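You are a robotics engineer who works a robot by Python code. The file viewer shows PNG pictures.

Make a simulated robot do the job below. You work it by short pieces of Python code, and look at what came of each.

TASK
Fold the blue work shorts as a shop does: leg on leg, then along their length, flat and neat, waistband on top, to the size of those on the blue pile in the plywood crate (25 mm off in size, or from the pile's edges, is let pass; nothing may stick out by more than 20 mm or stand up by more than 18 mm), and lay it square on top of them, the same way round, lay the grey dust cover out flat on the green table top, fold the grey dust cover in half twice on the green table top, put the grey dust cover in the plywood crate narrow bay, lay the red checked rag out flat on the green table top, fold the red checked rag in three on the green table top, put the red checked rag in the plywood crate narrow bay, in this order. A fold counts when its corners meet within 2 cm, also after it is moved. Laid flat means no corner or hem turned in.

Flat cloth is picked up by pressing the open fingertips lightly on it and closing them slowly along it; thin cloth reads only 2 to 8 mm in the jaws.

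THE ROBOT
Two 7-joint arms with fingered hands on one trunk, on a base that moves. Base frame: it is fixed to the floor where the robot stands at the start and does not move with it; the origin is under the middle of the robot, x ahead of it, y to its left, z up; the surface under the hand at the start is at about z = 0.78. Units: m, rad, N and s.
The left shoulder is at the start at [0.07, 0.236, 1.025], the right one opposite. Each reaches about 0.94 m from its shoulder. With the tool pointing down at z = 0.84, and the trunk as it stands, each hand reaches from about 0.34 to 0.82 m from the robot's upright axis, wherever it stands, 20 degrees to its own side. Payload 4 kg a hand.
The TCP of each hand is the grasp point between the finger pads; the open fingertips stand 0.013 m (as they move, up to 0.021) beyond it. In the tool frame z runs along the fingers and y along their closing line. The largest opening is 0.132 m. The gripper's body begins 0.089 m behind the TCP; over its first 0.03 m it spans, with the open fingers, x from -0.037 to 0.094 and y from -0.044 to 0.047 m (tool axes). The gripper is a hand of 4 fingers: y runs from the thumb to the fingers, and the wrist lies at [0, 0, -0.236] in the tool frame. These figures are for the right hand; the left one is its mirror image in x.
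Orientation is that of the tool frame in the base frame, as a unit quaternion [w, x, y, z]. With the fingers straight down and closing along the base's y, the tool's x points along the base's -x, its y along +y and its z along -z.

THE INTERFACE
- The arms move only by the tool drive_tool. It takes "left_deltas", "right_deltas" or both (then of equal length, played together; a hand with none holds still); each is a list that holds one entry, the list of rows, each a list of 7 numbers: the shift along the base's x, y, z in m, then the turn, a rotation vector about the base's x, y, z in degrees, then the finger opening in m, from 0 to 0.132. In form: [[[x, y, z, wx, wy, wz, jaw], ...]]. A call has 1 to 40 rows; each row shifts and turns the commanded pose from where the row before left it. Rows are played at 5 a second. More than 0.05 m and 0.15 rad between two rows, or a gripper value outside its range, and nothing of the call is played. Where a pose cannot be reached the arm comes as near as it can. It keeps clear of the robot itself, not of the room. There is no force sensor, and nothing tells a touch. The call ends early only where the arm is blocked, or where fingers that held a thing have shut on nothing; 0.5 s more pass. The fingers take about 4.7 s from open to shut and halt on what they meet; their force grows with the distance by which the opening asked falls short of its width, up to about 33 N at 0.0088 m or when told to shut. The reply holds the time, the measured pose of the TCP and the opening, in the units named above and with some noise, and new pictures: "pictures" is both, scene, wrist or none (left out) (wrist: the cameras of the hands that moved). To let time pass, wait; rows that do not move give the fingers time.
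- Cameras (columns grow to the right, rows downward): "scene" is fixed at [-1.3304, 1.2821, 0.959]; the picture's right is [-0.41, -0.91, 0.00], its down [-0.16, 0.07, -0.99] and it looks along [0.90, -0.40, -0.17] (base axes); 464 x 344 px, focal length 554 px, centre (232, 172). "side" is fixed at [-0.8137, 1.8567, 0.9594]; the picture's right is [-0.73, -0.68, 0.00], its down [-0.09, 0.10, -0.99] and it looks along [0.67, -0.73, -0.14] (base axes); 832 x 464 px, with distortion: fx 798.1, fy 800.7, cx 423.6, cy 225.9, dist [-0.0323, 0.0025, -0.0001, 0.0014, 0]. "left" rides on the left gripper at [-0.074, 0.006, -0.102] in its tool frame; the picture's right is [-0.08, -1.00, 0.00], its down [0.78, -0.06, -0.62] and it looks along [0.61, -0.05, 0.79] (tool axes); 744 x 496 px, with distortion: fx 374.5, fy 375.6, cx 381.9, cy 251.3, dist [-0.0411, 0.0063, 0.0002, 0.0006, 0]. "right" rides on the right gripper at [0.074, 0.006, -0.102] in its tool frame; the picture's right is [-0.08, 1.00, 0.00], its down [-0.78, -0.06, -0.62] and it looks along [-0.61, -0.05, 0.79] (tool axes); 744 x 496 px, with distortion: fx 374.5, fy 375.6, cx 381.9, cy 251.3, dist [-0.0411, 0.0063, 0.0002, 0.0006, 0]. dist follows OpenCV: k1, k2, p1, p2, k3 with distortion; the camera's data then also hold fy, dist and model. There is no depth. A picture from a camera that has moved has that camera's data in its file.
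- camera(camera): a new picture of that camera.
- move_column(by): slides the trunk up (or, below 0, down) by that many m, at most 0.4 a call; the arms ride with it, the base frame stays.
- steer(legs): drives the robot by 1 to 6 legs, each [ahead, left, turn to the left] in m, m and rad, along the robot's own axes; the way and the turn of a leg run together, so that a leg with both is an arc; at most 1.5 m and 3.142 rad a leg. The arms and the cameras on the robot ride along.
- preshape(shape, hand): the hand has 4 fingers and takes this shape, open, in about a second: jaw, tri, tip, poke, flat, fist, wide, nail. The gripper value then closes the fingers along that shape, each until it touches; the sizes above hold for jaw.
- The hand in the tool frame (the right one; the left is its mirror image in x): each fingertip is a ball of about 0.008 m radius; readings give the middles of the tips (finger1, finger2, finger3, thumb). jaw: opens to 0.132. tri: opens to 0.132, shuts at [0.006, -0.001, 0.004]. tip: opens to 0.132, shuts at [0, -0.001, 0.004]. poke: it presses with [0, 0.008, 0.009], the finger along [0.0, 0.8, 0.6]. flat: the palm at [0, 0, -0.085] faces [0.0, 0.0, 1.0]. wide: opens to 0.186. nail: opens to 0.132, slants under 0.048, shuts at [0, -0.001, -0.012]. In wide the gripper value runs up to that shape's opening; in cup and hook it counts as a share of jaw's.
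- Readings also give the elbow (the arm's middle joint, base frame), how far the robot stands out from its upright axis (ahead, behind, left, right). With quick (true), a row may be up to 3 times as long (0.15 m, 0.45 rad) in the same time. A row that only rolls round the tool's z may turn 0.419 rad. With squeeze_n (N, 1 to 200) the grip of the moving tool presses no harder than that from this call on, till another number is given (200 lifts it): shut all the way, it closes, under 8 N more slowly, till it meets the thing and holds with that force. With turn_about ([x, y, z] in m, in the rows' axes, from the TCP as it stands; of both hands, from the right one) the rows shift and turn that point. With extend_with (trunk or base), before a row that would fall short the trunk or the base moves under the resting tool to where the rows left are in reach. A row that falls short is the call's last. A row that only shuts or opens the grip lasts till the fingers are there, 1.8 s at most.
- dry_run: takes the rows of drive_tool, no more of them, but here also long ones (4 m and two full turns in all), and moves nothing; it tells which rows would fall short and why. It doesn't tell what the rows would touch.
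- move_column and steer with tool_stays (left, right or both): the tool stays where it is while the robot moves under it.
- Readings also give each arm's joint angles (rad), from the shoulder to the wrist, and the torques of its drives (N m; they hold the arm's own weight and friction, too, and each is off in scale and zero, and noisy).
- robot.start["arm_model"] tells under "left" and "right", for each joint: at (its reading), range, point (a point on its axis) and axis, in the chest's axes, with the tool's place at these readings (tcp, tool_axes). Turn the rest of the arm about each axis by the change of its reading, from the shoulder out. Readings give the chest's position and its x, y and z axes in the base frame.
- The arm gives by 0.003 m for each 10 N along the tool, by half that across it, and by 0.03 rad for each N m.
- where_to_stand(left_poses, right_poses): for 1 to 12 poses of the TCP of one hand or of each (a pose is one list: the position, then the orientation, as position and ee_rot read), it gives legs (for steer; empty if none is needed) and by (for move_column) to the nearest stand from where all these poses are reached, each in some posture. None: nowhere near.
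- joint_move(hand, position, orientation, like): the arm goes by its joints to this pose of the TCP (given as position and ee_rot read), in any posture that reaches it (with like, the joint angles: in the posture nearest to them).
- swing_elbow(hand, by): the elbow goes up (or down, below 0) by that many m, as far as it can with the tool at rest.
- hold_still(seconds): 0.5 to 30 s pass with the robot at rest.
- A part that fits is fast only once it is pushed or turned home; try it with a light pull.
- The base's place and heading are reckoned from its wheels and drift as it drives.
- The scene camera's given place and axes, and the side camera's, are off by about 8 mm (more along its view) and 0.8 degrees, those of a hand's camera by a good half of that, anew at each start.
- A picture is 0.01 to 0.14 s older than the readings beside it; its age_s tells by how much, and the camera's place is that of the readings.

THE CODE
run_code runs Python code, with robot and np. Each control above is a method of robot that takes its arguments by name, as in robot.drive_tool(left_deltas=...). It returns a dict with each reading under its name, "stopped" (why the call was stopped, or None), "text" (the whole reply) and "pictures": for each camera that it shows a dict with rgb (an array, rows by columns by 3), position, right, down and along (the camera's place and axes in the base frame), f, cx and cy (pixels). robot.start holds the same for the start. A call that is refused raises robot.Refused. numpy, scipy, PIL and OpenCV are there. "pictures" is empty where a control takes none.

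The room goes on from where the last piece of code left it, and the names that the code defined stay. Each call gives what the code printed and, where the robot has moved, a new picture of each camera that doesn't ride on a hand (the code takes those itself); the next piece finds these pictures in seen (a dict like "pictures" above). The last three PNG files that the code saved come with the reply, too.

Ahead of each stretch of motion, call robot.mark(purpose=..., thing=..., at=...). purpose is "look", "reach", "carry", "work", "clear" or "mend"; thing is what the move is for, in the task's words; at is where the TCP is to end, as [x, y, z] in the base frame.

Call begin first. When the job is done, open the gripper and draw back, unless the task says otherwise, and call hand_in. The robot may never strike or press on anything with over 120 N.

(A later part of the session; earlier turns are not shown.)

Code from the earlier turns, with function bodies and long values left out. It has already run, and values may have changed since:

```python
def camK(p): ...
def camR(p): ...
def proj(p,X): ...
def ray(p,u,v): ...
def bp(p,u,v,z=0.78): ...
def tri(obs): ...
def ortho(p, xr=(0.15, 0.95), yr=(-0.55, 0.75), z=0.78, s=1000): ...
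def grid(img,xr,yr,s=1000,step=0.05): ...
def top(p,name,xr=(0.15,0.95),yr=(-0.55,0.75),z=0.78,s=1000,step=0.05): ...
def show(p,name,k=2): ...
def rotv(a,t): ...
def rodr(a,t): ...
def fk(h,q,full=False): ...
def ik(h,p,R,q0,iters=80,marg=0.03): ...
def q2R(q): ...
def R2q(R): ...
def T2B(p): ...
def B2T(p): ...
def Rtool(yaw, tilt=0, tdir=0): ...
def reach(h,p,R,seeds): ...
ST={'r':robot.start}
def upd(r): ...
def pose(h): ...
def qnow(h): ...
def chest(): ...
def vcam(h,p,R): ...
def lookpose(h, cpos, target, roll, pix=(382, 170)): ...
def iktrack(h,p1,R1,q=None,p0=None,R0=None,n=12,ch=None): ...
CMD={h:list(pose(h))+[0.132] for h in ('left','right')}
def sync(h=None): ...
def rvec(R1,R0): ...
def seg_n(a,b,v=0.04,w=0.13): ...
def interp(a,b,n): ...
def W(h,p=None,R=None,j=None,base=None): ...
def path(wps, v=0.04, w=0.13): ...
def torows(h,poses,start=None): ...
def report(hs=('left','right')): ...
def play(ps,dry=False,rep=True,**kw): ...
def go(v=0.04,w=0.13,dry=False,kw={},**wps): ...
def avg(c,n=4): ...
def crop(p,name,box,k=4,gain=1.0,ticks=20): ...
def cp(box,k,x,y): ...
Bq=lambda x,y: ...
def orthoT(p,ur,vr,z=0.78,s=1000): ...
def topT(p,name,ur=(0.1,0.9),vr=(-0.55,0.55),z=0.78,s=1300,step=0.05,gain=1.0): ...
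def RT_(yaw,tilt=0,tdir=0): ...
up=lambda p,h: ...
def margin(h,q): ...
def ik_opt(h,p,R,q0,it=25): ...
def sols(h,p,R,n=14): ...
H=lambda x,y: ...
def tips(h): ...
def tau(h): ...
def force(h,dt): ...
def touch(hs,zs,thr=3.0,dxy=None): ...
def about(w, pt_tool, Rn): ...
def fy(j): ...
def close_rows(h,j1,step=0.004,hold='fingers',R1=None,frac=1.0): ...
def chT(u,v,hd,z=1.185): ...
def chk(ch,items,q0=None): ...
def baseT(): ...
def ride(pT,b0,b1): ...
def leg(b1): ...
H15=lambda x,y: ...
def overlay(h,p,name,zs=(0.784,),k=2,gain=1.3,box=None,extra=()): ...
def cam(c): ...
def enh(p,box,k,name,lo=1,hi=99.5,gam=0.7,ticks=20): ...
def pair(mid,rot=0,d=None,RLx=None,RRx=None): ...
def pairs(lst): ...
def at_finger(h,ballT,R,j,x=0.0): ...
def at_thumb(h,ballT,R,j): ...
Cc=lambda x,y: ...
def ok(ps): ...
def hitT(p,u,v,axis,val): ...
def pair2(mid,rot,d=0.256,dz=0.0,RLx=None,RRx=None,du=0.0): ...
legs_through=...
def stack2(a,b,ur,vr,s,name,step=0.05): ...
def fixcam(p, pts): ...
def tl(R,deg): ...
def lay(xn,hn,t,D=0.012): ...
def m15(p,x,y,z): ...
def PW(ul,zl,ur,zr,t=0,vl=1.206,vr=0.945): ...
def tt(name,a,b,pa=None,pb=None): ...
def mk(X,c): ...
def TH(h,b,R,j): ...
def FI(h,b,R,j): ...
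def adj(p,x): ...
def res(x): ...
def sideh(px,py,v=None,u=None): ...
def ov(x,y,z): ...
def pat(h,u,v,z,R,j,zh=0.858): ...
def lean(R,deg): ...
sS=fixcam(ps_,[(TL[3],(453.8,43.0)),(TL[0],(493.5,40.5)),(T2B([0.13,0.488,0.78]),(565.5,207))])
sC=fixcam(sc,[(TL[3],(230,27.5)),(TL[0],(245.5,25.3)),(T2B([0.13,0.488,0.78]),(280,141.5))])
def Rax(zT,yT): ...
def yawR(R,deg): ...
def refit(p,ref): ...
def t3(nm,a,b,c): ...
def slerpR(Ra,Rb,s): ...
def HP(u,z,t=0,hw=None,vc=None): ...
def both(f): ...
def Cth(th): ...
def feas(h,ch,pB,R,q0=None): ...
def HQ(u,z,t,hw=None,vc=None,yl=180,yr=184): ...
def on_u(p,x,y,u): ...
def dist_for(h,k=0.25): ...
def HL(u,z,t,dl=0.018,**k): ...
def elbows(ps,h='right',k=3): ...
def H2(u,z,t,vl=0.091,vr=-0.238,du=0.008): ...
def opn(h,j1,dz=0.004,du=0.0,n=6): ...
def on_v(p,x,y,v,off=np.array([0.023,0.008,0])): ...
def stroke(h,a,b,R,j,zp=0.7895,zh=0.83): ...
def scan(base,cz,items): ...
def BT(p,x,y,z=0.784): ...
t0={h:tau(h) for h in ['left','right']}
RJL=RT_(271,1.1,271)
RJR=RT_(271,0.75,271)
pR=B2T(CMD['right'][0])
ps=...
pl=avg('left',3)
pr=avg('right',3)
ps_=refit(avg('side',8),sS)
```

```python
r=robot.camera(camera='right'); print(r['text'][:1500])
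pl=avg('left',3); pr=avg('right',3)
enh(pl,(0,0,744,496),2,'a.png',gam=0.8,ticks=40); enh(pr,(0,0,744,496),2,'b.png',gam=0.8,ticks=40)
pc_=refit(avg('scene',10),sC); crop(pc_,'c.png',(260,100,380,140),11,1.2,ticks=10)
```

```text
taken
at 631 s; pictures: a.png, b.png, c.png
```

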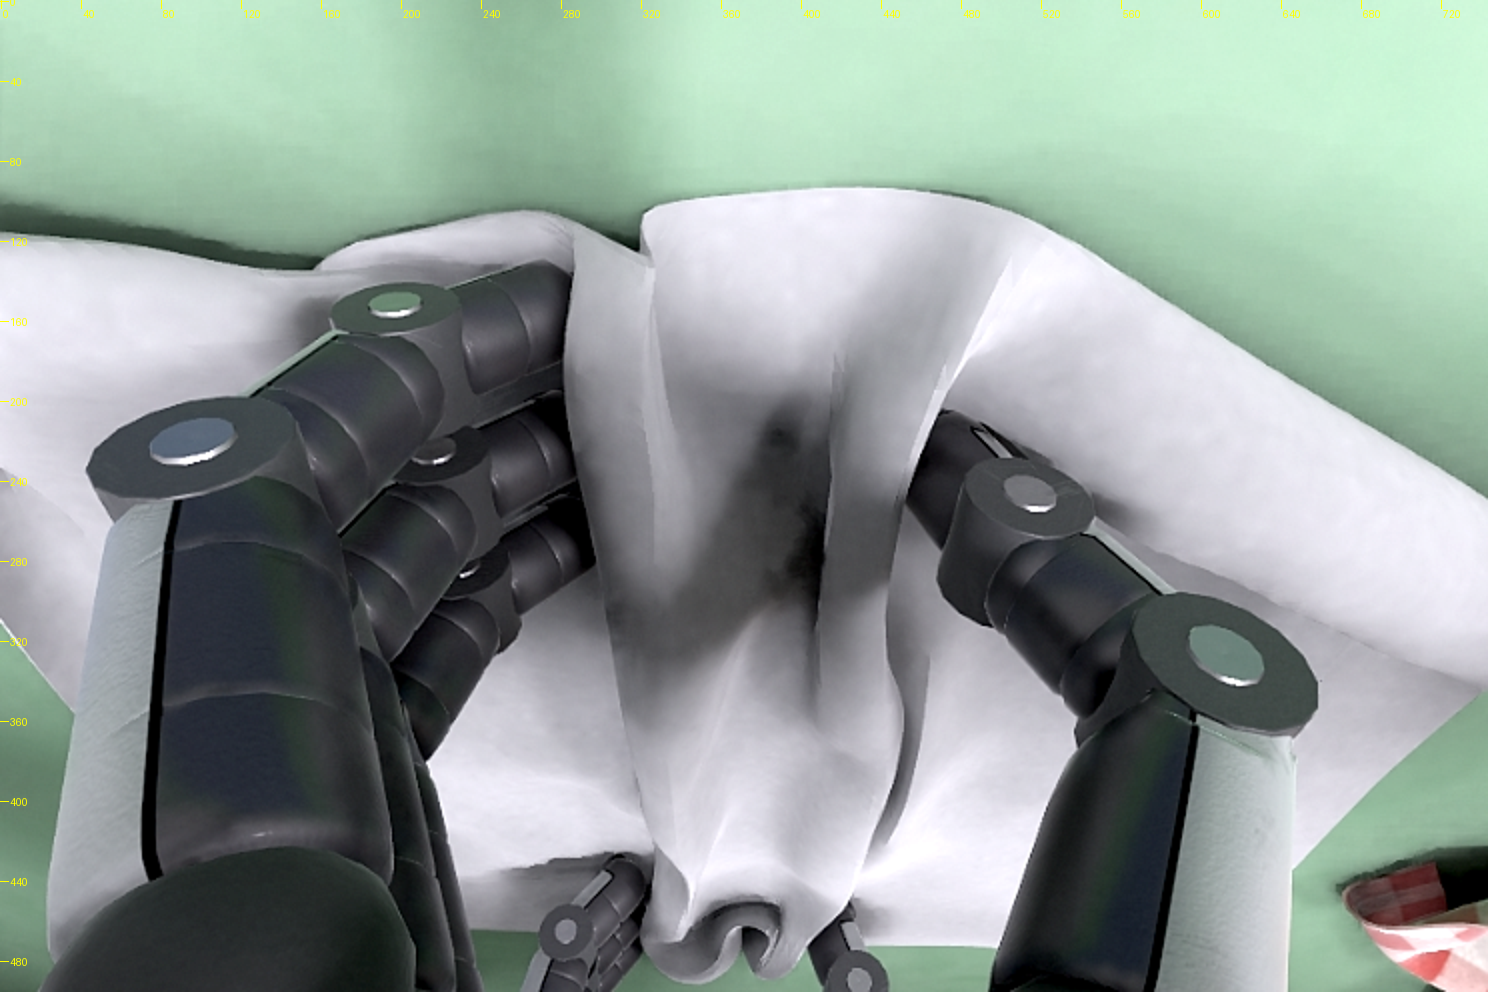

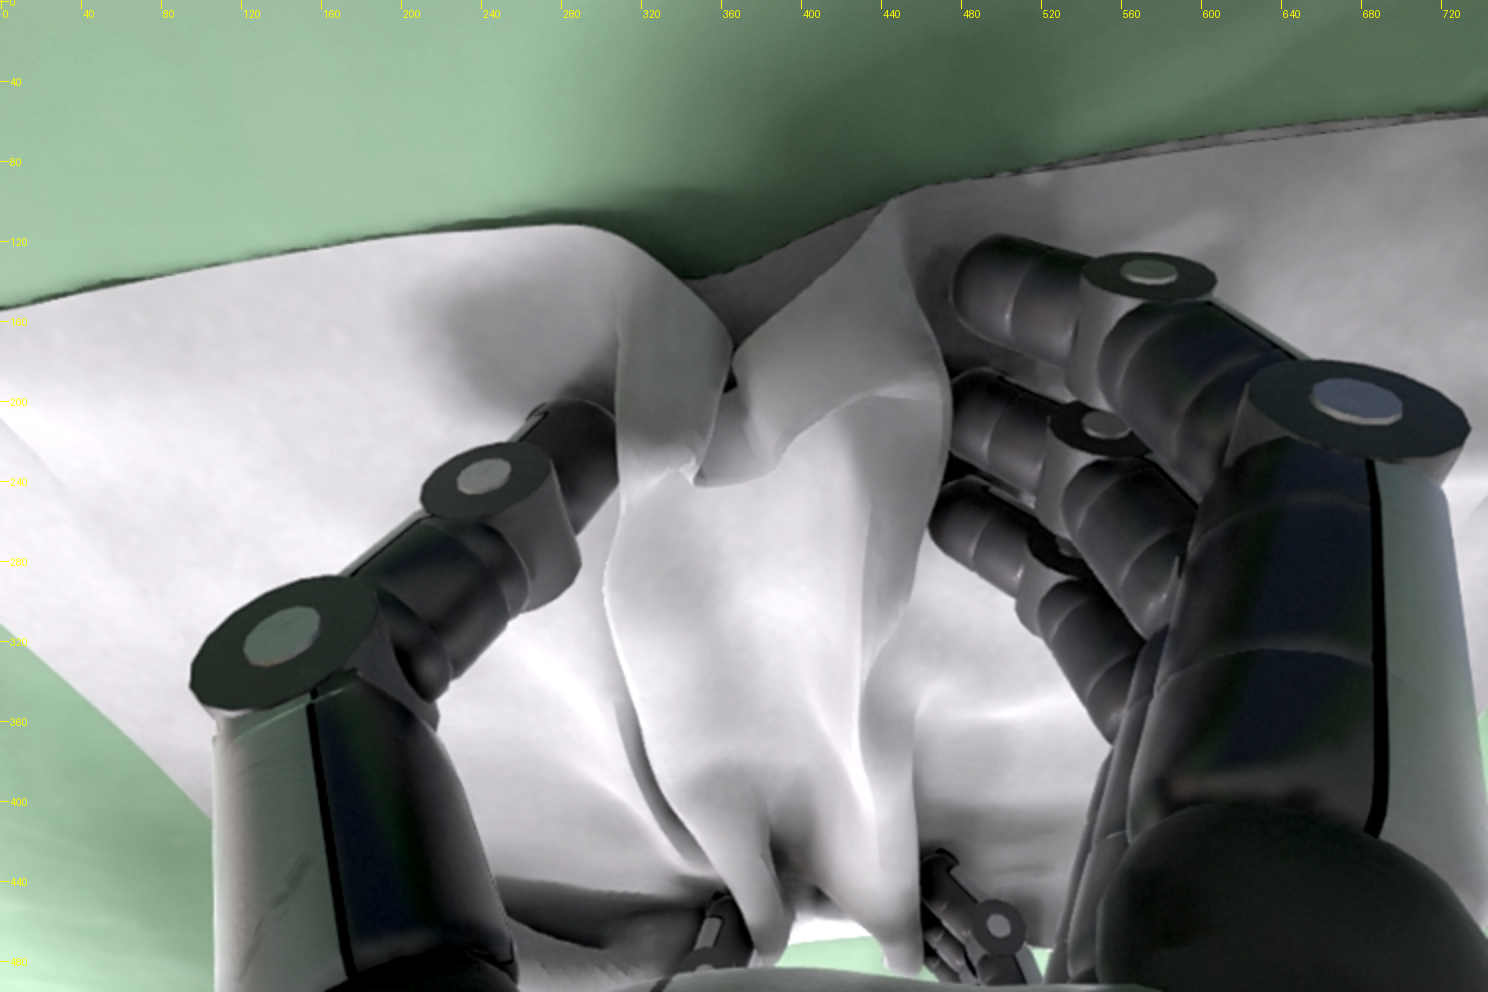

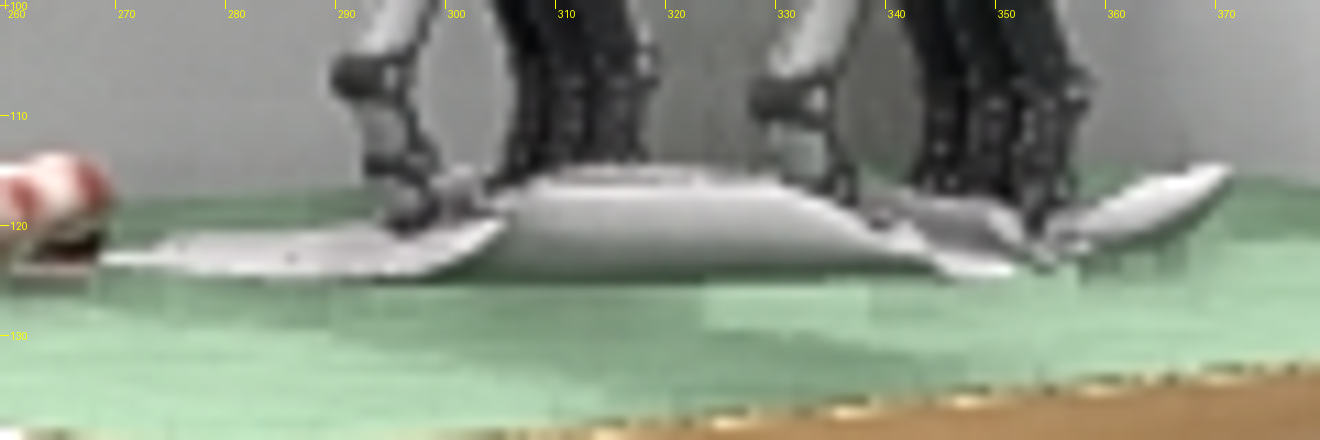

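```python
robot.mark(purpose='mend',thing='grey dust cover',at=list(map(float,T2B([0.603,-0.072,0.90]))))
ps={}
for h in ['left','right']:
    p,R,j=CMD[h]
    ps[h]=[(p,R,float(j)) for j in np.arange(0.076,0.1295,0.0044)]+[(p,R,0.131)]*2+[(p+[0,0,0.004],R,0.132),(p+[0,0,0.012],R,0.132),(p+[0,0,0.03],R,0.132),(p+[0,0,0.06],R,0.132),(p+[0,0,0.09],R,0.132),(p+[0,0,0.118],R,0.132)]
play(ps)
pl=avg('left',3); pr=avg('right',3)
enh(pl,(0,0,744,496),2,'a.png',gam=0.8,ticks=40); enh(pr,(0,0,744,496),2,'b.png',gam=0.8,ticks=40)
ps_=refit(avg('side',8),sS); crop(ps_,'c.png',(420,150,620,210),7,1.0)
```

```text
left pos [0.4093 0.0031 0.9094] T [ 0.402  -0.0772  0.9094] err [ 0.1 -0.7 -0.6] roterr [ 0.3  0.1 -0.2] jaw 0.1309 q [ 1.83 -0.06 -1.89  1.72 -1.19  0.2   1.8 ] elbowT [0.39 0.2  1.32]
right pos [0.6057 0.0483 0.9099] T [ 0.6034 -0.0713  0.9099] err [-1.7  0.4  0.3] roterr [ 0.2 -0.  -0. ] jaw 0.1316 q [ 1.83  0.15 -2.13  1.24 -1.17  0.4  -2.06] elbowT [ 0.39 -0.25  1.31]
t 639.3 base [-0.0217, 0.0115, 0.195] chest [-0.0171, 0.0104, 1.2381]
at 639 s; pictures: scene, side, a.png, b.png, c.png
```

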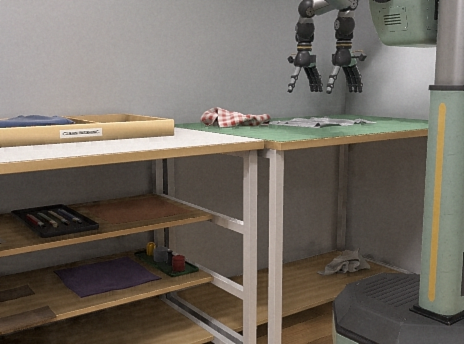

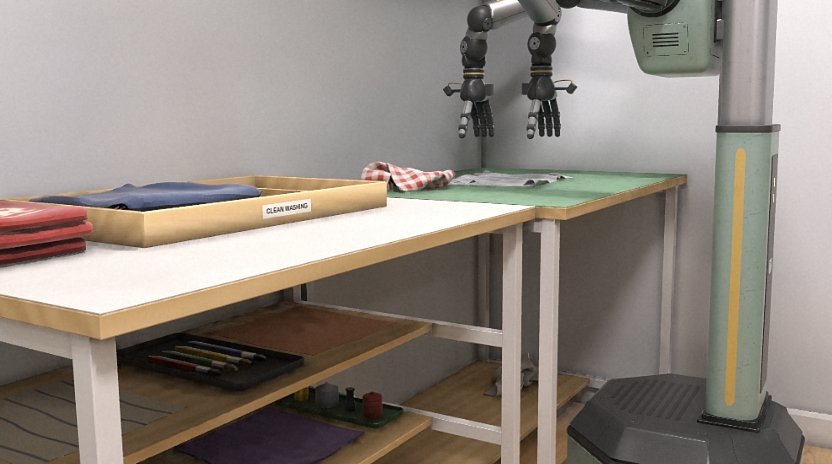

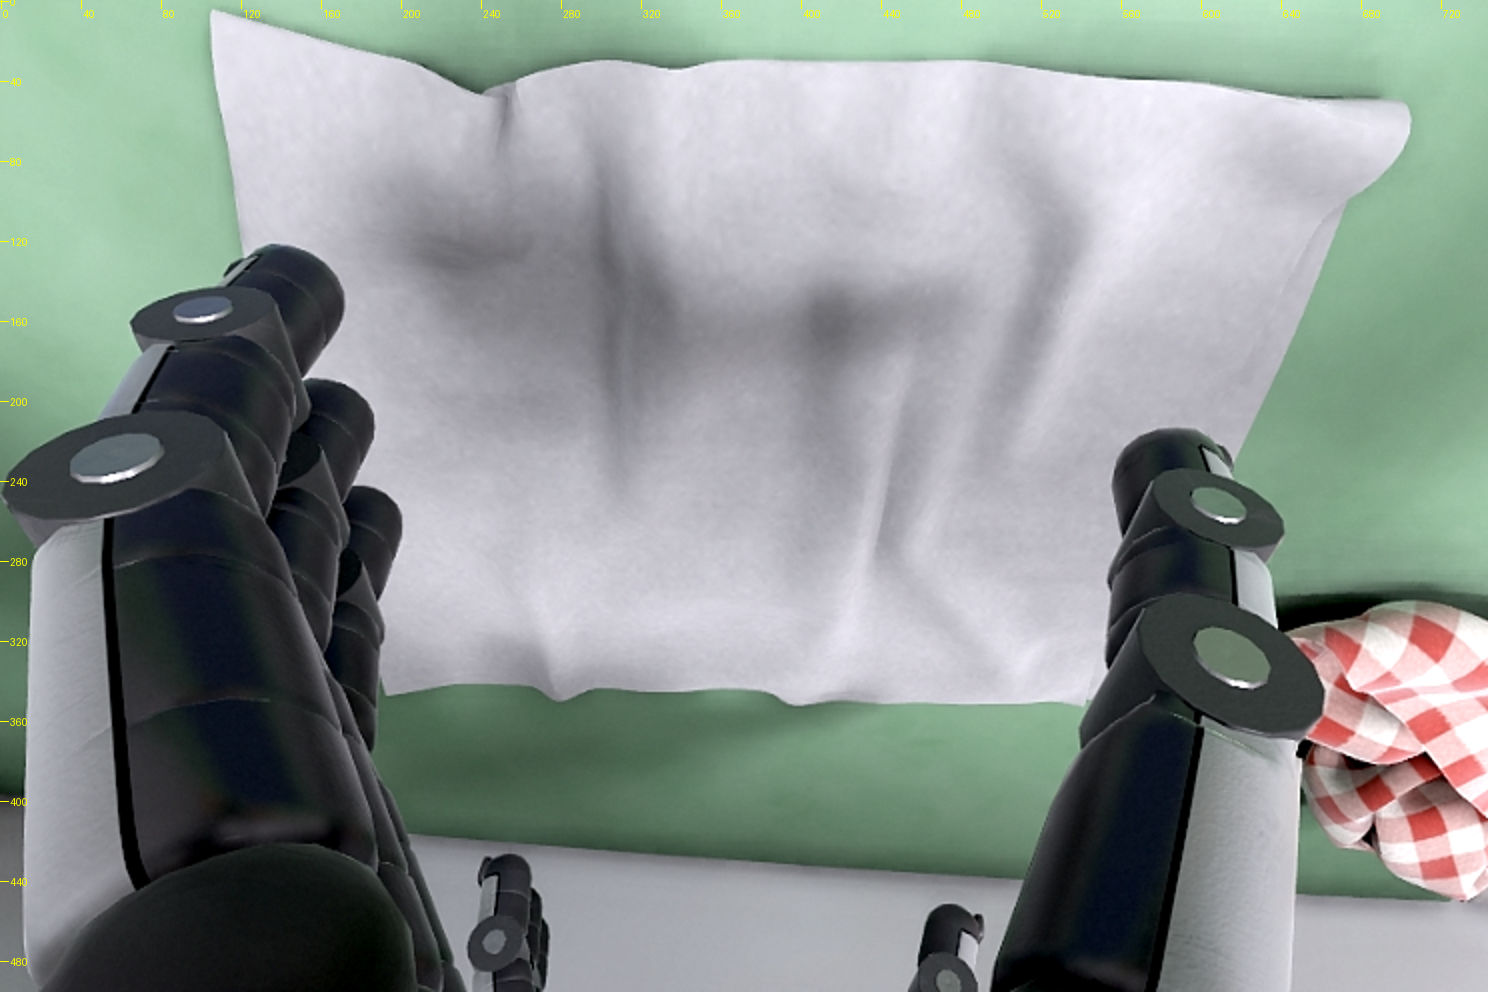

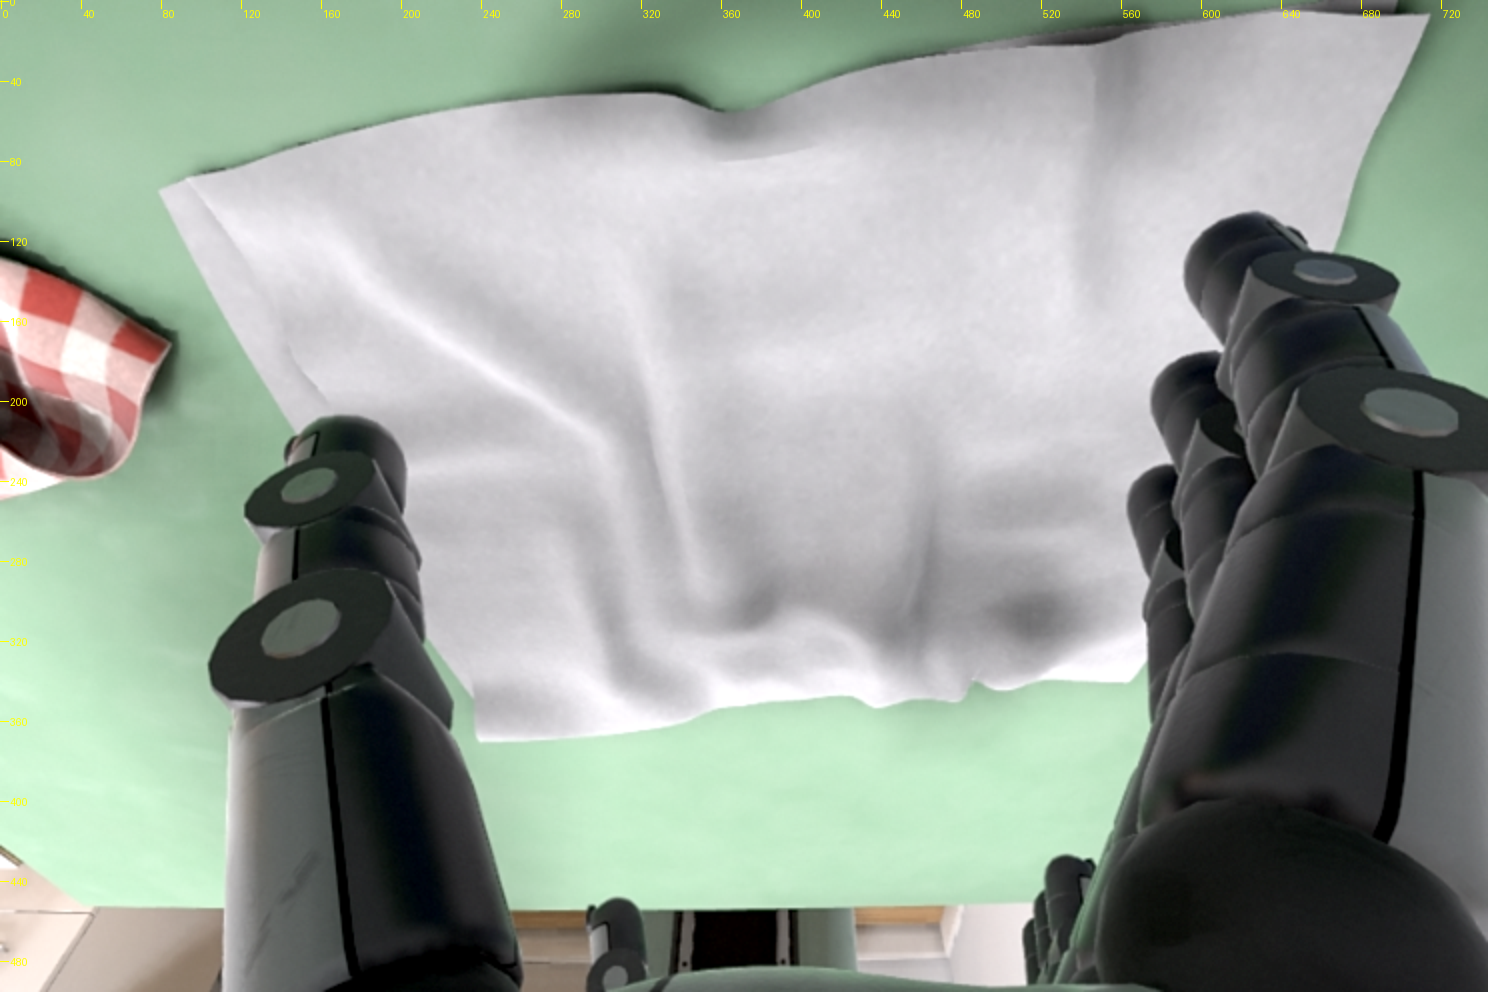

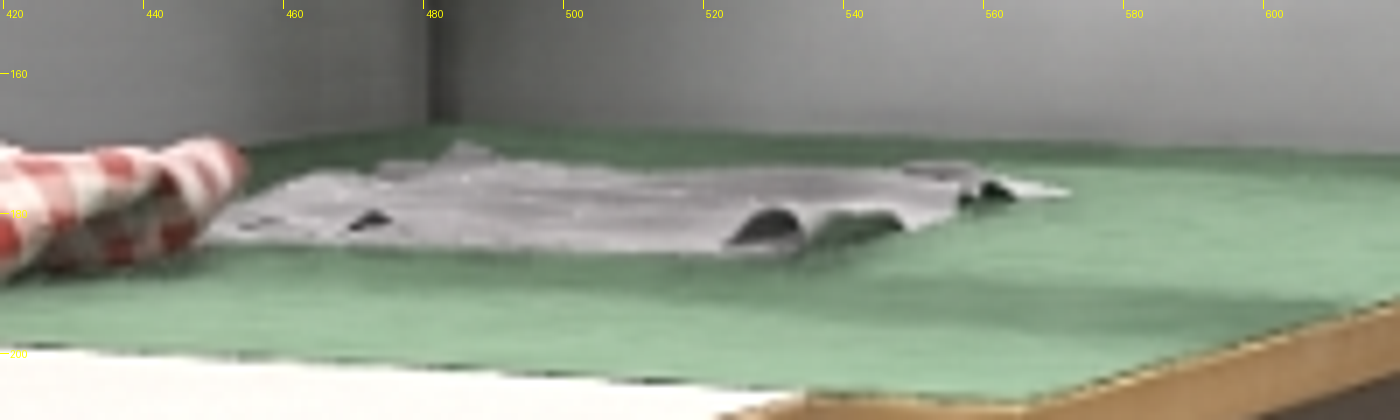

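```python
print('FL top/bot',BT(pr,94,88,0.786),BT(pr,79,95,0.782),'FR top/bot',BT(pr,714,7,0.795),BT(pr,698,-2,0.782))
print('NR',BT(pl,106,5,0.783),'NL',BT(pl,703,55,0.792))
print('near edge', [BT(pl,*q,0.786).tolist() for q in [(200,30),(300,30),(400,30),(480,30),(560,38),(650,49)]])
print([ (j['range']) for j in robot.start['arm_model']['left']['joints']] if 'joints' in robot.start['arm_model']['left'] else robot.start['arm_model']['left'].keys())
Rd=RT_(180,5,180); Rp=RT_(180,55,0)
for b in [(-0.30,0.13,0),(-0.30,0.05,0)]:
  for cz in [1.15,1.25]:
    scan(b,cz,{'left':[([0.32,0.07,0.80],Rd),([0.2,0.07,0.80],Rd),([0.055,0.07,0.80],Rd),([0.09,0.088,0.765],Rp),([0.09,0.088,0.95],RT_(180,40,0)),([0.08,0.088,1.08],RT_(180,30,0))],
           'right':[([0.32,-0.21,0.80],Rd),([0.2,-0.21,0.80],Rd),([0.055,-0.21,0.80],Rd),([0.09,-0.225,0.765],Rp),([0.09,-0.225,0.95],RT_(180,40,0)),([0.08,-0.225,1.08],RT_(180,30,0))]})
```

```text
FL top/bot [0.627 0.096 0.786] [0.623 0.11  0.782] FR top/bot [ 0.647 -0.246  0.795] [ 0.65  -0.245  0.782]
NR [ 0.356 -0.227  0.783] NL [0.349 0.091 0.792]
near edge [[0.364, -0.177, 0.786], [0.36, -0.124, 0.786], [0.355, -0.071, 0.786], [0.351, -0.029, 0.786], [0.35, 0.014, 0.786], [0.35, 0.065, 0.786]]
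dict_keys(['at', 'range', 'point', 'axis', 'slides', 'tcp', 'tool_axes', 'A', 'Pt', 'rg', 'R0'])
(-0.3, 0.13, 0) 1.15 
    l ['0.000/0.04', '0.000/0.32', '0.000/0.37', '0.069/0.03', '0.000/0.15', '0.000/0.31']
    r ['0.000/0.24/-0.26', '0.000/0.23/-0.36', '0.000/0.13/-0.42', '0.000/0.10/-0.45', '0.061/0.03/-0.45', '0.014/0.03/-0.43']
(-0.3, 0.13, 0) 1.25 
    l ['0.009/0.03', '0.000/0.29', '0.000/0.35', '0.057/0.03', '0.000/0.03', '0.000/0.22']
    r ['0.000/0.31/-0.25', '0.000/0.32/-0.35', '0.000/0.27/-0.41', '0.000/0.40/-0.44', '0.041/0.03/-0.42', '0.046/0.03/-0.45']
(-0.3, 0.05, 0) 1.15 
    l ['0.000/0.31', '0.000/0.40', '0.000/0.41', '0.060/0.03', '0.017/0.03', '0.000/0.11']
    r ['0.000/0.27/-0.31', '0.000/0.28/-0.39', '0.000/0.19/-0.45', '0.000/0.03/-0.41', '0.090/0.03/-0.51', '0.033/0.03/-0.48']
(-0.3, 0.05, 0) 1.25 
    l ['0.000/0.24', '0.000/0.38', '0.000/0.40', '0.059/0.03', '0.000/0.04', '0.003/0.03']
    r ['0.000/0.32/-0.29', '0.000/0.34/-0.39', '0.000/0.32/-0.45', '0.009/0.03/-0.36', '0.067/0.03/-0.49', '0.064/0.03/-0.50']
at 639 s; pictures: none, as the robot has not moved
```

```python
print(np.round(robot.start['arm_model']['left']['range'],2).tolist()); print(np.round(robot.start['arm_model']['right']['range'],2).tolist())
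def best(h,ch,pT,R,seeds=6):
    rng=np.random.default_rng(0); rg=np.array(robot.start['arm_model'][h]['range']); out=[]
    for k in range(seeds):
        q0=qnow(h) if k==0 else rg[:,0]+(rg[:,1]-rg[:,0])*rng.uniform(0.2,0.8,7)
        q,e,m=feas(h,ch,T2B(pT),R,q0); c,Rc=ch; el=B2T(Rc@fk(h,q,True)[2][3]+c)
        out.append((round(float(e),3),round(float(m),2),np.round(q,2).tolist(),np.round(el,2).tolist()))
    return sorted(out,key=lambda t:(t[0],-t[1]))
for cz in [0.9,1.0,1.1,1.25]:
    ch=chT(-0.31,0.05,0,cz)
    for h,v in [('left',0.088),('right',-0.22)]:
        print(cz,h,best(h,ch,[0.09,v,0.775],RT_(180,55,0))[:2])
```

```text
[[-1.15, 2.97], [-0.4, 2.57], [-2.57, 2.57], [0.03, 2.51], [-1.47, 1.47], [-2.01, 2.01], [-3.0, 3.0]]
[[-1.15, 2.97], [-0.4, 2.57], [-2.57, 2.57], [0.03, 2.51], [-1.47, 1.47], [-2.01, 2.01], [-3.0, 3.0]]
0.9 left [(0.034, 0.03, [2.55, -0.16, -1.77, 2.48, -1.44, -0.08, 1.06], [-0.05, 0.2, 1.18]), (0.034, 0.03, [2.55, -0.16, -1.77, 2.48, -1.44, -0.08, 1.06], [-0.05, 0.2, 1.18])]
0.9 right [(0.117, 0.03, [2.08, 1.34, -1.51, 2.48, -1.44, -0.14, -0.45], [-0.15, -0.52, 0.96]), (0.117, 0.03, [2.08, 1.34, -1.51, 2.48, -1.44, -0.14, -0.45], [-0.15, -0.52, 0.96])]
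1.0 left [(0.028, 0.03, [2.34, -0.37, -2.02, 2.48, -1.44, -0.37, 1.29], [-0.01, 0.13, 1.21]), (0.028, 0.03, [2.34, -0.37, -2.02, 2.48, -1.44, -0.37, 1.29], [-0.01, 0.13, 1.21])]
1.0 right [(0.11, 0.03, [-0.14, 0.48, 0.48, 2.48, -1.44, -0.79, -1.56], [-0.26, -0.36, 0.7]), (0.11, 0.03, [-0.14, 0.48, 0.48, 2.48, -1.44, -0.79, -1.56], [-0.26, -0.36, 0.7])]
1.1 left [(0.0, 0.07, [0.97, 0.5, -1.78, 2.42, -0.25, -1.94, -1.15], [0.02, 0.43, 0.92]), (0.048, 0.03, [2.03, -0.37, -2.29, 2.4, -1.44, -0.68, 1.28], [0.05, 0.14, 1.22])]
1.1 right [(0.043, 0.03, [1.13, 1.15, -2.51, 2.48, 1.44, -0.84, -2.53], [-0.11, -0.5, 1.01]), (0.043, 0.03, [1.13, 1.15, -2.51, 2.48, 1.44, -0.84, -2.53], [-0.11, -0.5, 1.01])]
1.25 left [(0.0, 0.24, [1.0, 0.33, -2.07, 2.04, -0.66, -1.77, -0.44], [0.03, 0.37, 1.06]), (0.053, 0.03, [1.51, -0.37, -2.54, 1.97, -1.44, -0.95, 1.1], [0.07, 0.14, 1.21])]
1.25 right [(0.0, 0.32, [0.01, 1.09, -1.34, 2.19, 1.03, -0.67, -2.52], [-0.23, -0.48, 1.06]), (0.0, 0.32, [0.01, 1.09, -1.34, 2.19, 1.03, -0.67, -2.52], [-0.23, -0.48, 1.06])]
at 639 s; pictures: none, as the robot has not moved
```

```python
def evalseq(b,cz,items,n=3):
    ch=chT(*b,cz); c,Rc=ch; res={}
    for h,seq in items.items():
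        q=None; E=0; M=9; EL=9; prev=None
        for pT,R in seq:
            steps=[(T2B(pT),R,0)] if prev is None else interp(prev,(T2B(pT),R,0),n)
            for p,R_,_ in steps:
                q,e,m=feas(h,ch,p,R_,q); E=max(E,e); M=min(M,m); EL=min(EL,B2T(Rc@fk(h,q,True)[2][3]+c)[1])
            prev=steps[-1]
        res[h]=(round(float(E),3),round(float(M),2),round(float(EL),2))
    return res
Rd=RT_(180,5,180); Rp=RT_(180,25,0)
def items(vl=0.08,vr=-0.215):
    f=lambda v:[([0.33,v,0.80],Rd),([0.07,v,0.80],RT_(180,0,0)),([0.13,v,0.785],Rp),([0.095,v,0.79],Rp),([0.09,v,0.95],RT_(180,15,0)),([0.09,v,1.05],RT_(180,10,0)),([0.36,v,0.81],RT_(180,15,180))]
    return {'left':f(vl),'right':f(vr)}
import time; T=time.time()
for b in [(-0.31,0.05,0),(-0.31,0.13,0),(-0.31,0.2,0),(-0.31,0.13,-12),(-0.31,0.22,-20),(-0.31,0.13,12)]:
    for cz in [1.2,1.3,1.4]:
        print(b,cz,evalseq(b,cz,items()))
print(time.time()-T)
```

```text
(-0.31, 0.05, 0) 1.2 {'left': (0.045, 0.03, 0.2), 'right': (0.025, 0.03, -0.49)}
(-0.31, 0.05, 0) 1.3 {'left': (0.06, 0.03, 0.17), 'right': (0.04, 0.03, -0.49)}
(-0.31, 0.05, 0) 1.4 {'left': (0.197, 0.03, 0.13), 'right': (0.064, 0.03, -0.48)}
(-0.31, 0.13, 0) 1.2 {'left': (0.057, 0.03, 0.22), 'right': (0.033, 0.03, -0.45)}
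(-0.31, 0.13, 0) 1.3 {'left': (0.073, 0.03, 0.22), 'right': (0.046, 0.03, -0.44)}
(-0.31, 0.13, 0) 1.4 {'left': (0.083, 0.03, 0.22), 'right': (0.07, 0.03, -0.44)}
(-0.31, 0.2, 0) 1.2 {'left': (0.078, 0.03, 0.29), 'right': (0.106, 0.03, -0.39)}
(-0.31, 0.2, 0) 1.3 {'left': (0.094, 0.03, 0.28), 'right': (0.153, 0.03, -0.38)}
(-0.31, 0.2, 0) 1.4 {'left': (0.109, 0.03, 0.29), 'right': (0.08, 0.03, -0.38)}
(-0.31, 0.13, -12) 1.2 {'left': (0.023, 0.03, 0.21), 'right': (0.069, 0.03, -0.45)}
(-0.31, 0.13, -12) 1.3 {'left': (0.041, 0.03, 0.22), 'right': (0.082, 0.03, -0.44)}
(-0.31, 0.13, -12) 1.4 {'left': (0.05, 0.03, 0.2), 'right': (0.102, 0.03, -0.43)}
(-0.31, 0.22, -20) 1.2 {'left': (0.025, 0.03, 0.23), 'right': (0.195, 0.03, -0.23)}
(-0.31, 0.22, -20) 1.3 {'left': (0.044, 0.03, 0.24), 'right': (0.115, 0.03, -0.36)}
(-0.31, 0.22, -20) 1.4 {'left': (0.156, 0.03, 0.18), 'right': (0.142, 0.03, -0.35)}
(-0.31, 0.13, 12) 1.2 {'left': (0.106, 0.03, 0.29), 'right': (0.048, 0.03, -0.44)}
(-0.31, 0.13, 12) 1.3 {'left': (0.125, 0.03, 0.27), 'right': (0.012, 0.03, -0.43)}
(-0.31, 0.13, 12) 1.4 {'left': (0.143, 0.03, 0.27), 'right': (0.036, 0.03, -0.43)}
9.81869387626648
at 639 s; pictures: none, as the robot has not moved
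```

```python
for b,cz in [((-0.31,0.05,0),1.2),((-0.31,0.13,0),1.2),((-0.31,0.13,0),1.1),((-0.38,0.1,0),1.2)]:
    scan(b,cz,items())
r=ST['r']; print({k:v for k,v in r.items() if 'stands' in k or 'out' in k})
print(r['text'][:1800])
```

```text
(-0.31, 0.05, 0) 1.2 
    l ['0.000/0.23', '0.000/0.41', '0.000/0.32', '0.000/0.29', '0.000/0.22', '0.000/0.31', '0.044/0.03']
    r ['0.000/0.28/-0.28', '0.000/0.28/-0.46', '0.000/0.22/-0.49', '0.000/0.12/-0.49', '0.007/0.03/-0.48', '0.000/0.11/-0.46', '0.025/0.03/-0.20']
(-0.31, 0.13, 0) 1.2 
    l ['0.009/0.03', '0.000/0.37', '0.000/0.27', '0.000/0.21', '0.000/0.36', '0.000/0.44', '0.057/0.03']
    r ['0.000/0.26/-0.24', '0.000/0.23/-0.42', '0.000/0.27/-0.44', '0.000/0.17/-0.45', '0.000/0.03/-0.44', '0.000/0.03/-0.42', '0.033/0.03/-0.16']
(-0.31, 0.13, 0) 1.1 
    l ['0.002/0.03', '0.000/0.40', '0.000/0.27', '0.000/0.23', '0.000/0.43', '0.000/0.36', '0.053/0.03']
    r ['0.000/0.19/-0.24', '0.000/0.08/-0.42', '0.000/0.12/-0.45', '0.004/0.03/-0.45', '0.000/0.03/-0.43', '0.024/0.03/-0.38', '0.032/0.03/-0.16']
(-0.38, 0.1, 0) 1.2 
    l ['0.046/0.03', '0.000/0.40', '0.000/0.35', '0.000/0.32', '0.000/0.42', '0.000/0.42', '0.103/0.03']
    r ['0.017/0.03/-0.17', '0.000/0.28/-0.41', '0.000/0.45/-0.44', '0.000/0.33/-0.45', '0.000/0.18/-0.44', '0.000/0.10/-0.41', '0.081/0.03/-0.15']
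{"left joints allow a turn about the tool's z of": [3.84, -1.222], "right joints allow a turn about the tool's z of": [5.236, -1.222], 'stands out': [0.72, 0.29, 0.3, 0.34]}
t: 639.3
left_position: [0.4093, 0.0031, 0.9094]
left_ee_rot: [0.007, 0.994, 0.105, 0.0]
left_gripper_width: 0.1309
left_shape: jaw
left_fingertips: [[-0.0224, 0.0741, 0.0057], [0.0004, 0.0737, 0.0052], [0.0229, 0.0736, 0.0045], [0.0002, -0.0746, 0.0042]]
left_joint angles: [1.827, -0.059, -1.887, 1.721, -1.192, 0.199, 1.796]
left_joint torques: [18.82, 1.96, 8.14, -2.34, 0.11, -0.08, -0.04]
left_elbow: [0.3399, 0.2702, 1.3161]
right_position: [0.6057, 0.0483, 0.9099]
right_ee_rot: [0.005, 0.994, 0.107, 0.001]
right_gripper_width: 0.1316
right_shape: jaw
right_fingertips: [[0.0235, 0.0742, 0.005], [-0.0002, 0.0732, 0.0054], [-0.0229, 0.0744, 0.0051], [0.0003, -0.0768, 0.0037]]
right_joint angles: [1.831, 0.152, -2.126, 1.241, -1.168, 0.398, -2.063]
right_joint torques: [18.47, 0.22, 6.87, -2.54, -0.07, -0.14, -0.03]
right_elbow: [0.4299, -0.168, 1.312]
left joints allow a turn about the tool's z of: [3.84, -1.222]
right joints allow a turn about the tool's z of: [5.236, -1.222]
trunk travel left (down, up): [-0.718, 0.222]
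robot x, y, heading: [-0.0217, 0.0115, 0.195]
stands out: [0.72, 0.29, 0.3, 0.34]
chest position: [-0.0171, 0.0104, 1.2381]
chest axes: [[0.9812, 0.1929, -0.0043], [-0.1929, 0.9812, 0.0005], [0.0043, 0.0003, 1.0]]
at 639 s; pictures: none, as the robot has not moved
```

```python
robot.mark(purpose='reach',thing='grey dust cover',at=list(map(float,T2B([0.325,-0.20,0.83]))))
r=upd(robot.steer(legs=legs_through([(-0.305,0.145,0)]))); print(r.get('stopped'),baseT()); sync()
for h in ['left','right']:
    upd(robot.preshape(shape='tip',hand=h)); CMD[h][2]=0.132
Rd=RT_(180,3,180)
ps=path({'left':[TH('left',[0.385,0.06,0.87],Rd,0.115)],'right':[TH('right',[0.395,-0.195,0.87],Rd,0.115)]},v=0.035)
print(len(ps['left']),elbows(ps))
if elbows(ps).min()>-0.44 and ok(ps): play(ps)
pl=avg('left',3); pr=avg('right',3)
enh(pl,(0,0,744,496),2,'a.png',gam=0.8,ticks=40); enh(pr,(0,0,744,496),2,'b.png',gam=0.8,ticks=40)
```

```text
None (np.float64(-0.31212437098577384), np.float64(0.1450718340572525), np.float64(-0.0788354058013141))
13 [-0.153 -0.187 -0.215 -0.235 -0.24 ]
left hand would fall short: row 13 (row 13: joint 2, 3 at its end (1 is at the shoulder); short by 0.009 m and 0.07 rad; no clear posture reaches the last pose from here; it does with the base 0.0 m ahead and -0.1 to the left; it does with the tool turned by [0.105, -0.506, 0.0] rad about the base axes; with extend_with the robot looks for a place from which the rows are in reach)
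left fingertips at the last pose, as now bent (base frame): [[0.197, 0.124, 0.895], [0.228, 0.107, 0.876], [0.205, 0.079, 0.895], [0.375, 0.136, 0.87]]
right fingertips at the last pose, as now bent (base frame): [[0.267, -0.169, 0.893], [0.288, -0.141, 0.875], [0.257, -0.124, 0.893], [0.435, -0.112, 0.869]]
at 644 s; pictures: scene, side, a.png, b.png
```

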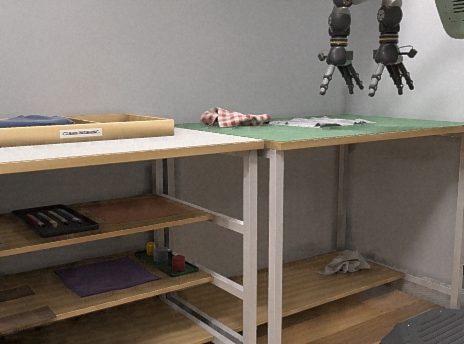

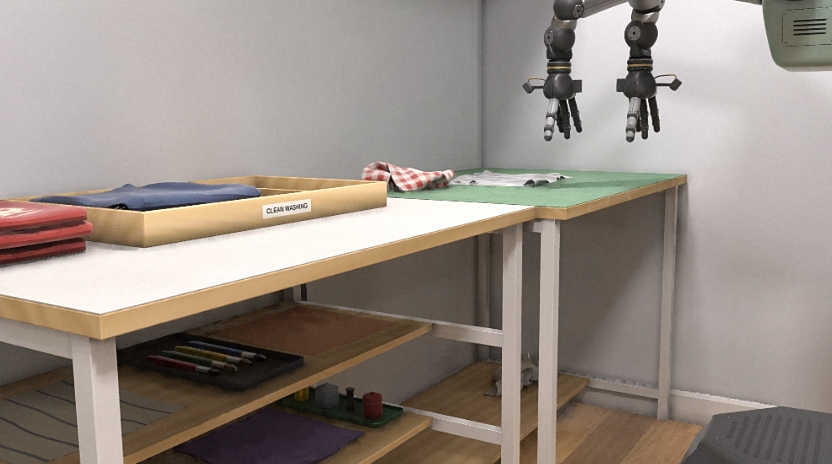

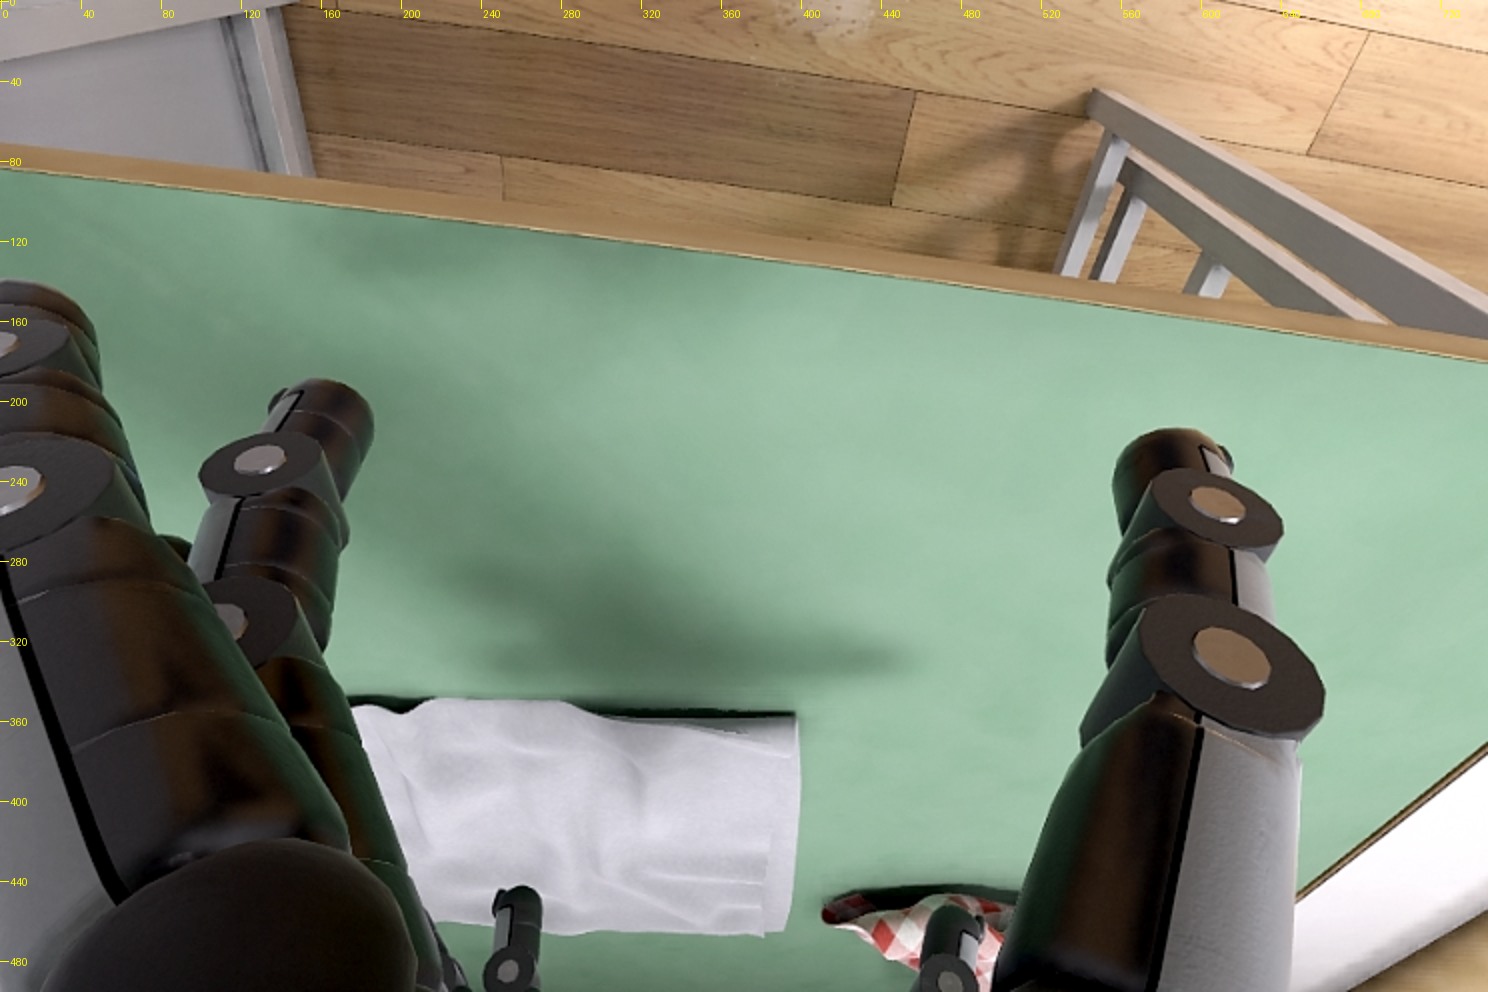

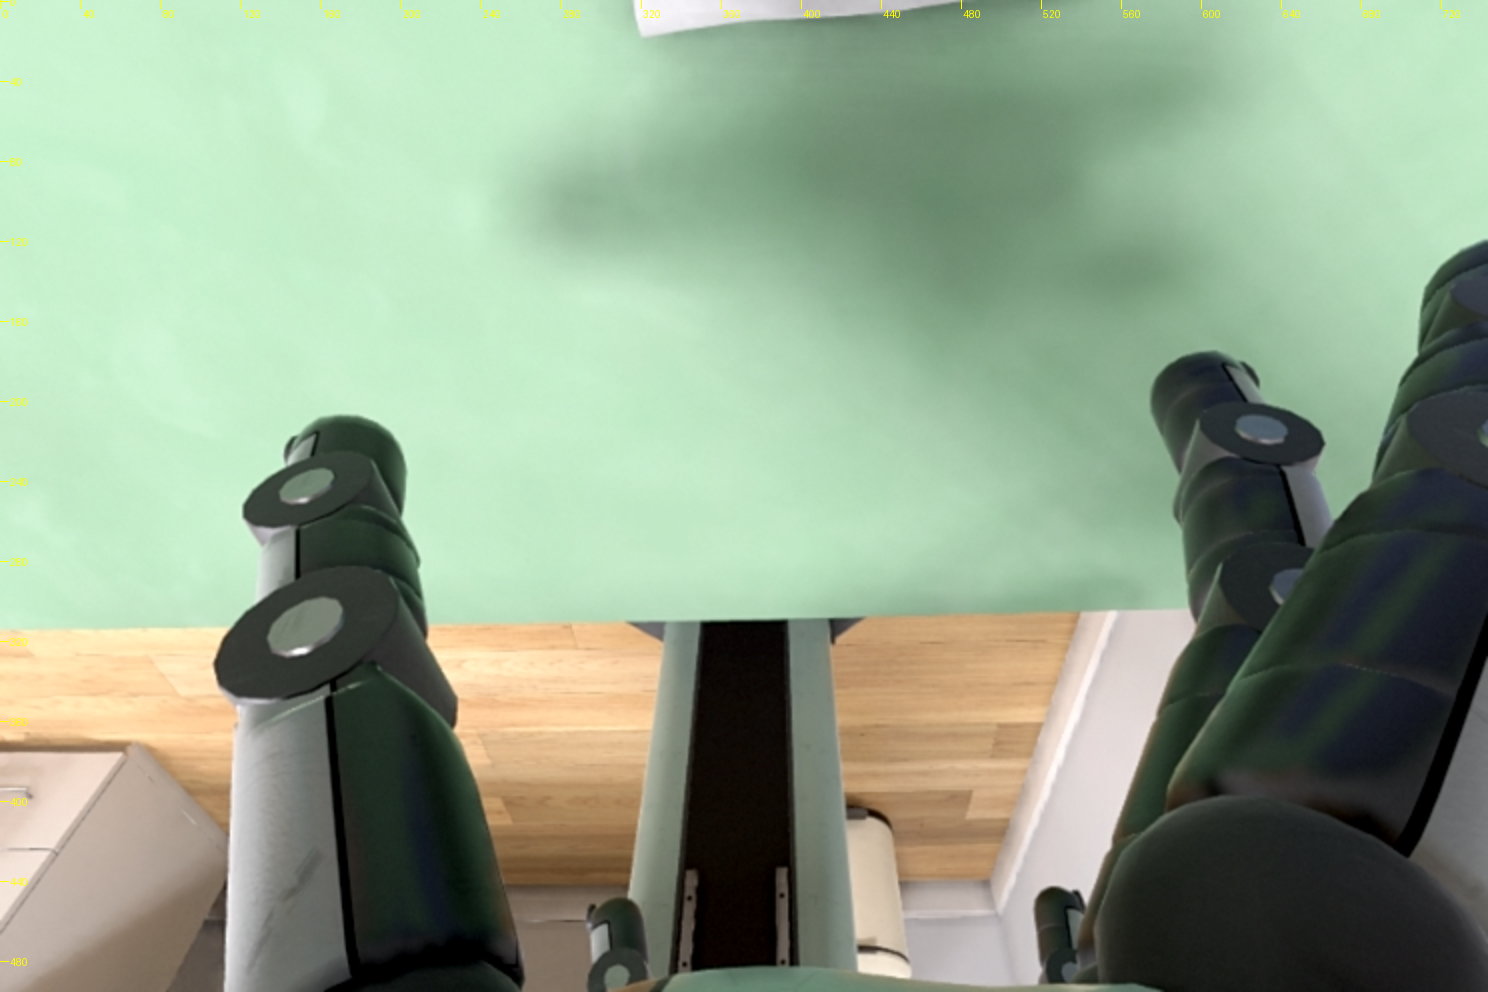

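```python
print('table edge L',[BT(pl,*q,0.78).tolist() for q in [(2,85),(200,107),(400,133),(600,160),(740,180)]])
print('table edge R',[BT(pr,*q,0.78).tolist() for q in [(2,315),(280,312),(450,308),(580,305)]])
print('floor behind',[BT(pr,*q,0.0).tolist() for q in [(495,441),(260,442),(440,443),(113,420),(530,330)]])
print('NL',BT(pl,398,358,0.785),BT(pr,321,18,0.79))
RdL=lean(RT_(180,3,180),-14); RdR=RT_(180,3,180)
ps=path({'left':[TH('left',[0.385,0.06,0.85],RdL,0.115)],'right':[TH('right',[0.395,-0.195,0.85],RdR,0.115)]},v=0.035)
print(len(ps['left']),elbows(ps))
if elbows(ps).min()>-0.44 and ok(ps): play(ps)
pl=avg('left',3); pr=avg('right',3)
enh(pl,(0,0,744,496),2,'a.png',gam=0.8,ticks=40); enh(pr,(0,0,744,496),2,'b.png',gam=0.8,ticks=40)
```

```text
table edge L [[0.107, -0.178, 0.78], [0.111, -0.056, 0.78], [0.116, 0.068, 0.78], [0.121, 0.201, 0.78], [0.124, 0.305, 0.78]]
table edge R [[0.141, 0.431, 0.78], [0.128, 0.164, 0.78], [0.123, 0.008, 0.78], [0.117, -0.111, 0.78]]
floor behind [[-1.882, -0.486, 0.0], [-1.782, 0.889, 0.0], [-1.875, -0.161, 0.0], [-1.49, 1.637, 0.0], [-0.882, -0.5, 0.0]]
NL [0.337 0.092 0.785] [0.356 0.088 0.79 ]
13 [-0.153 -0.187 -0.214 -0.234 -0.238]
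every row is in reach
left fingertips at the last pose, as now bent (base frame): [[0.197, 0.129, 0.868], [0.228, 0.108, 0.856], [0.204, 0.085, 0.879], [0.376, 0.136, 0.849]]
right fingertips at the last pose, as now bent (base frame): [[0.267, -0.169, 0.873], [0.288, -0.141, 0.856], [0.257, -0.124, 0.873], [0.435, -0.112, 0.849]]
left pos [0.3006 0.1229 0.8556] T [0.3189 0.0616 0.8556] err [ 1.1  0.1 -1.2] roterr [-0.2  0.1  0.2] jaw 0.1145 q [ 1.68 -0.15 -2.26  0.88 -0.81  0.66 -0.3 ] elbowT [0.09 0.3  1.26]
right pos [ 0.361  -0.1259  0.8571] T [ 0.3293 -0.1942  0.8571] err [1.4 1.1 0.1] roterr [ 0.1  0.1 -0. ] jaw 0.1147 q [ 1.64  0.53 -2.02  0.96 -1.3   0.31 -1.12] elbowT [ 0.07 -0.24  1.25]
t 647.8 base [-0.3393, 0.0798, 0.193] chest [-0.3329, 0.0804, 1.2382]
at 648 s; pictures: scene, side, a.png, b.png
```

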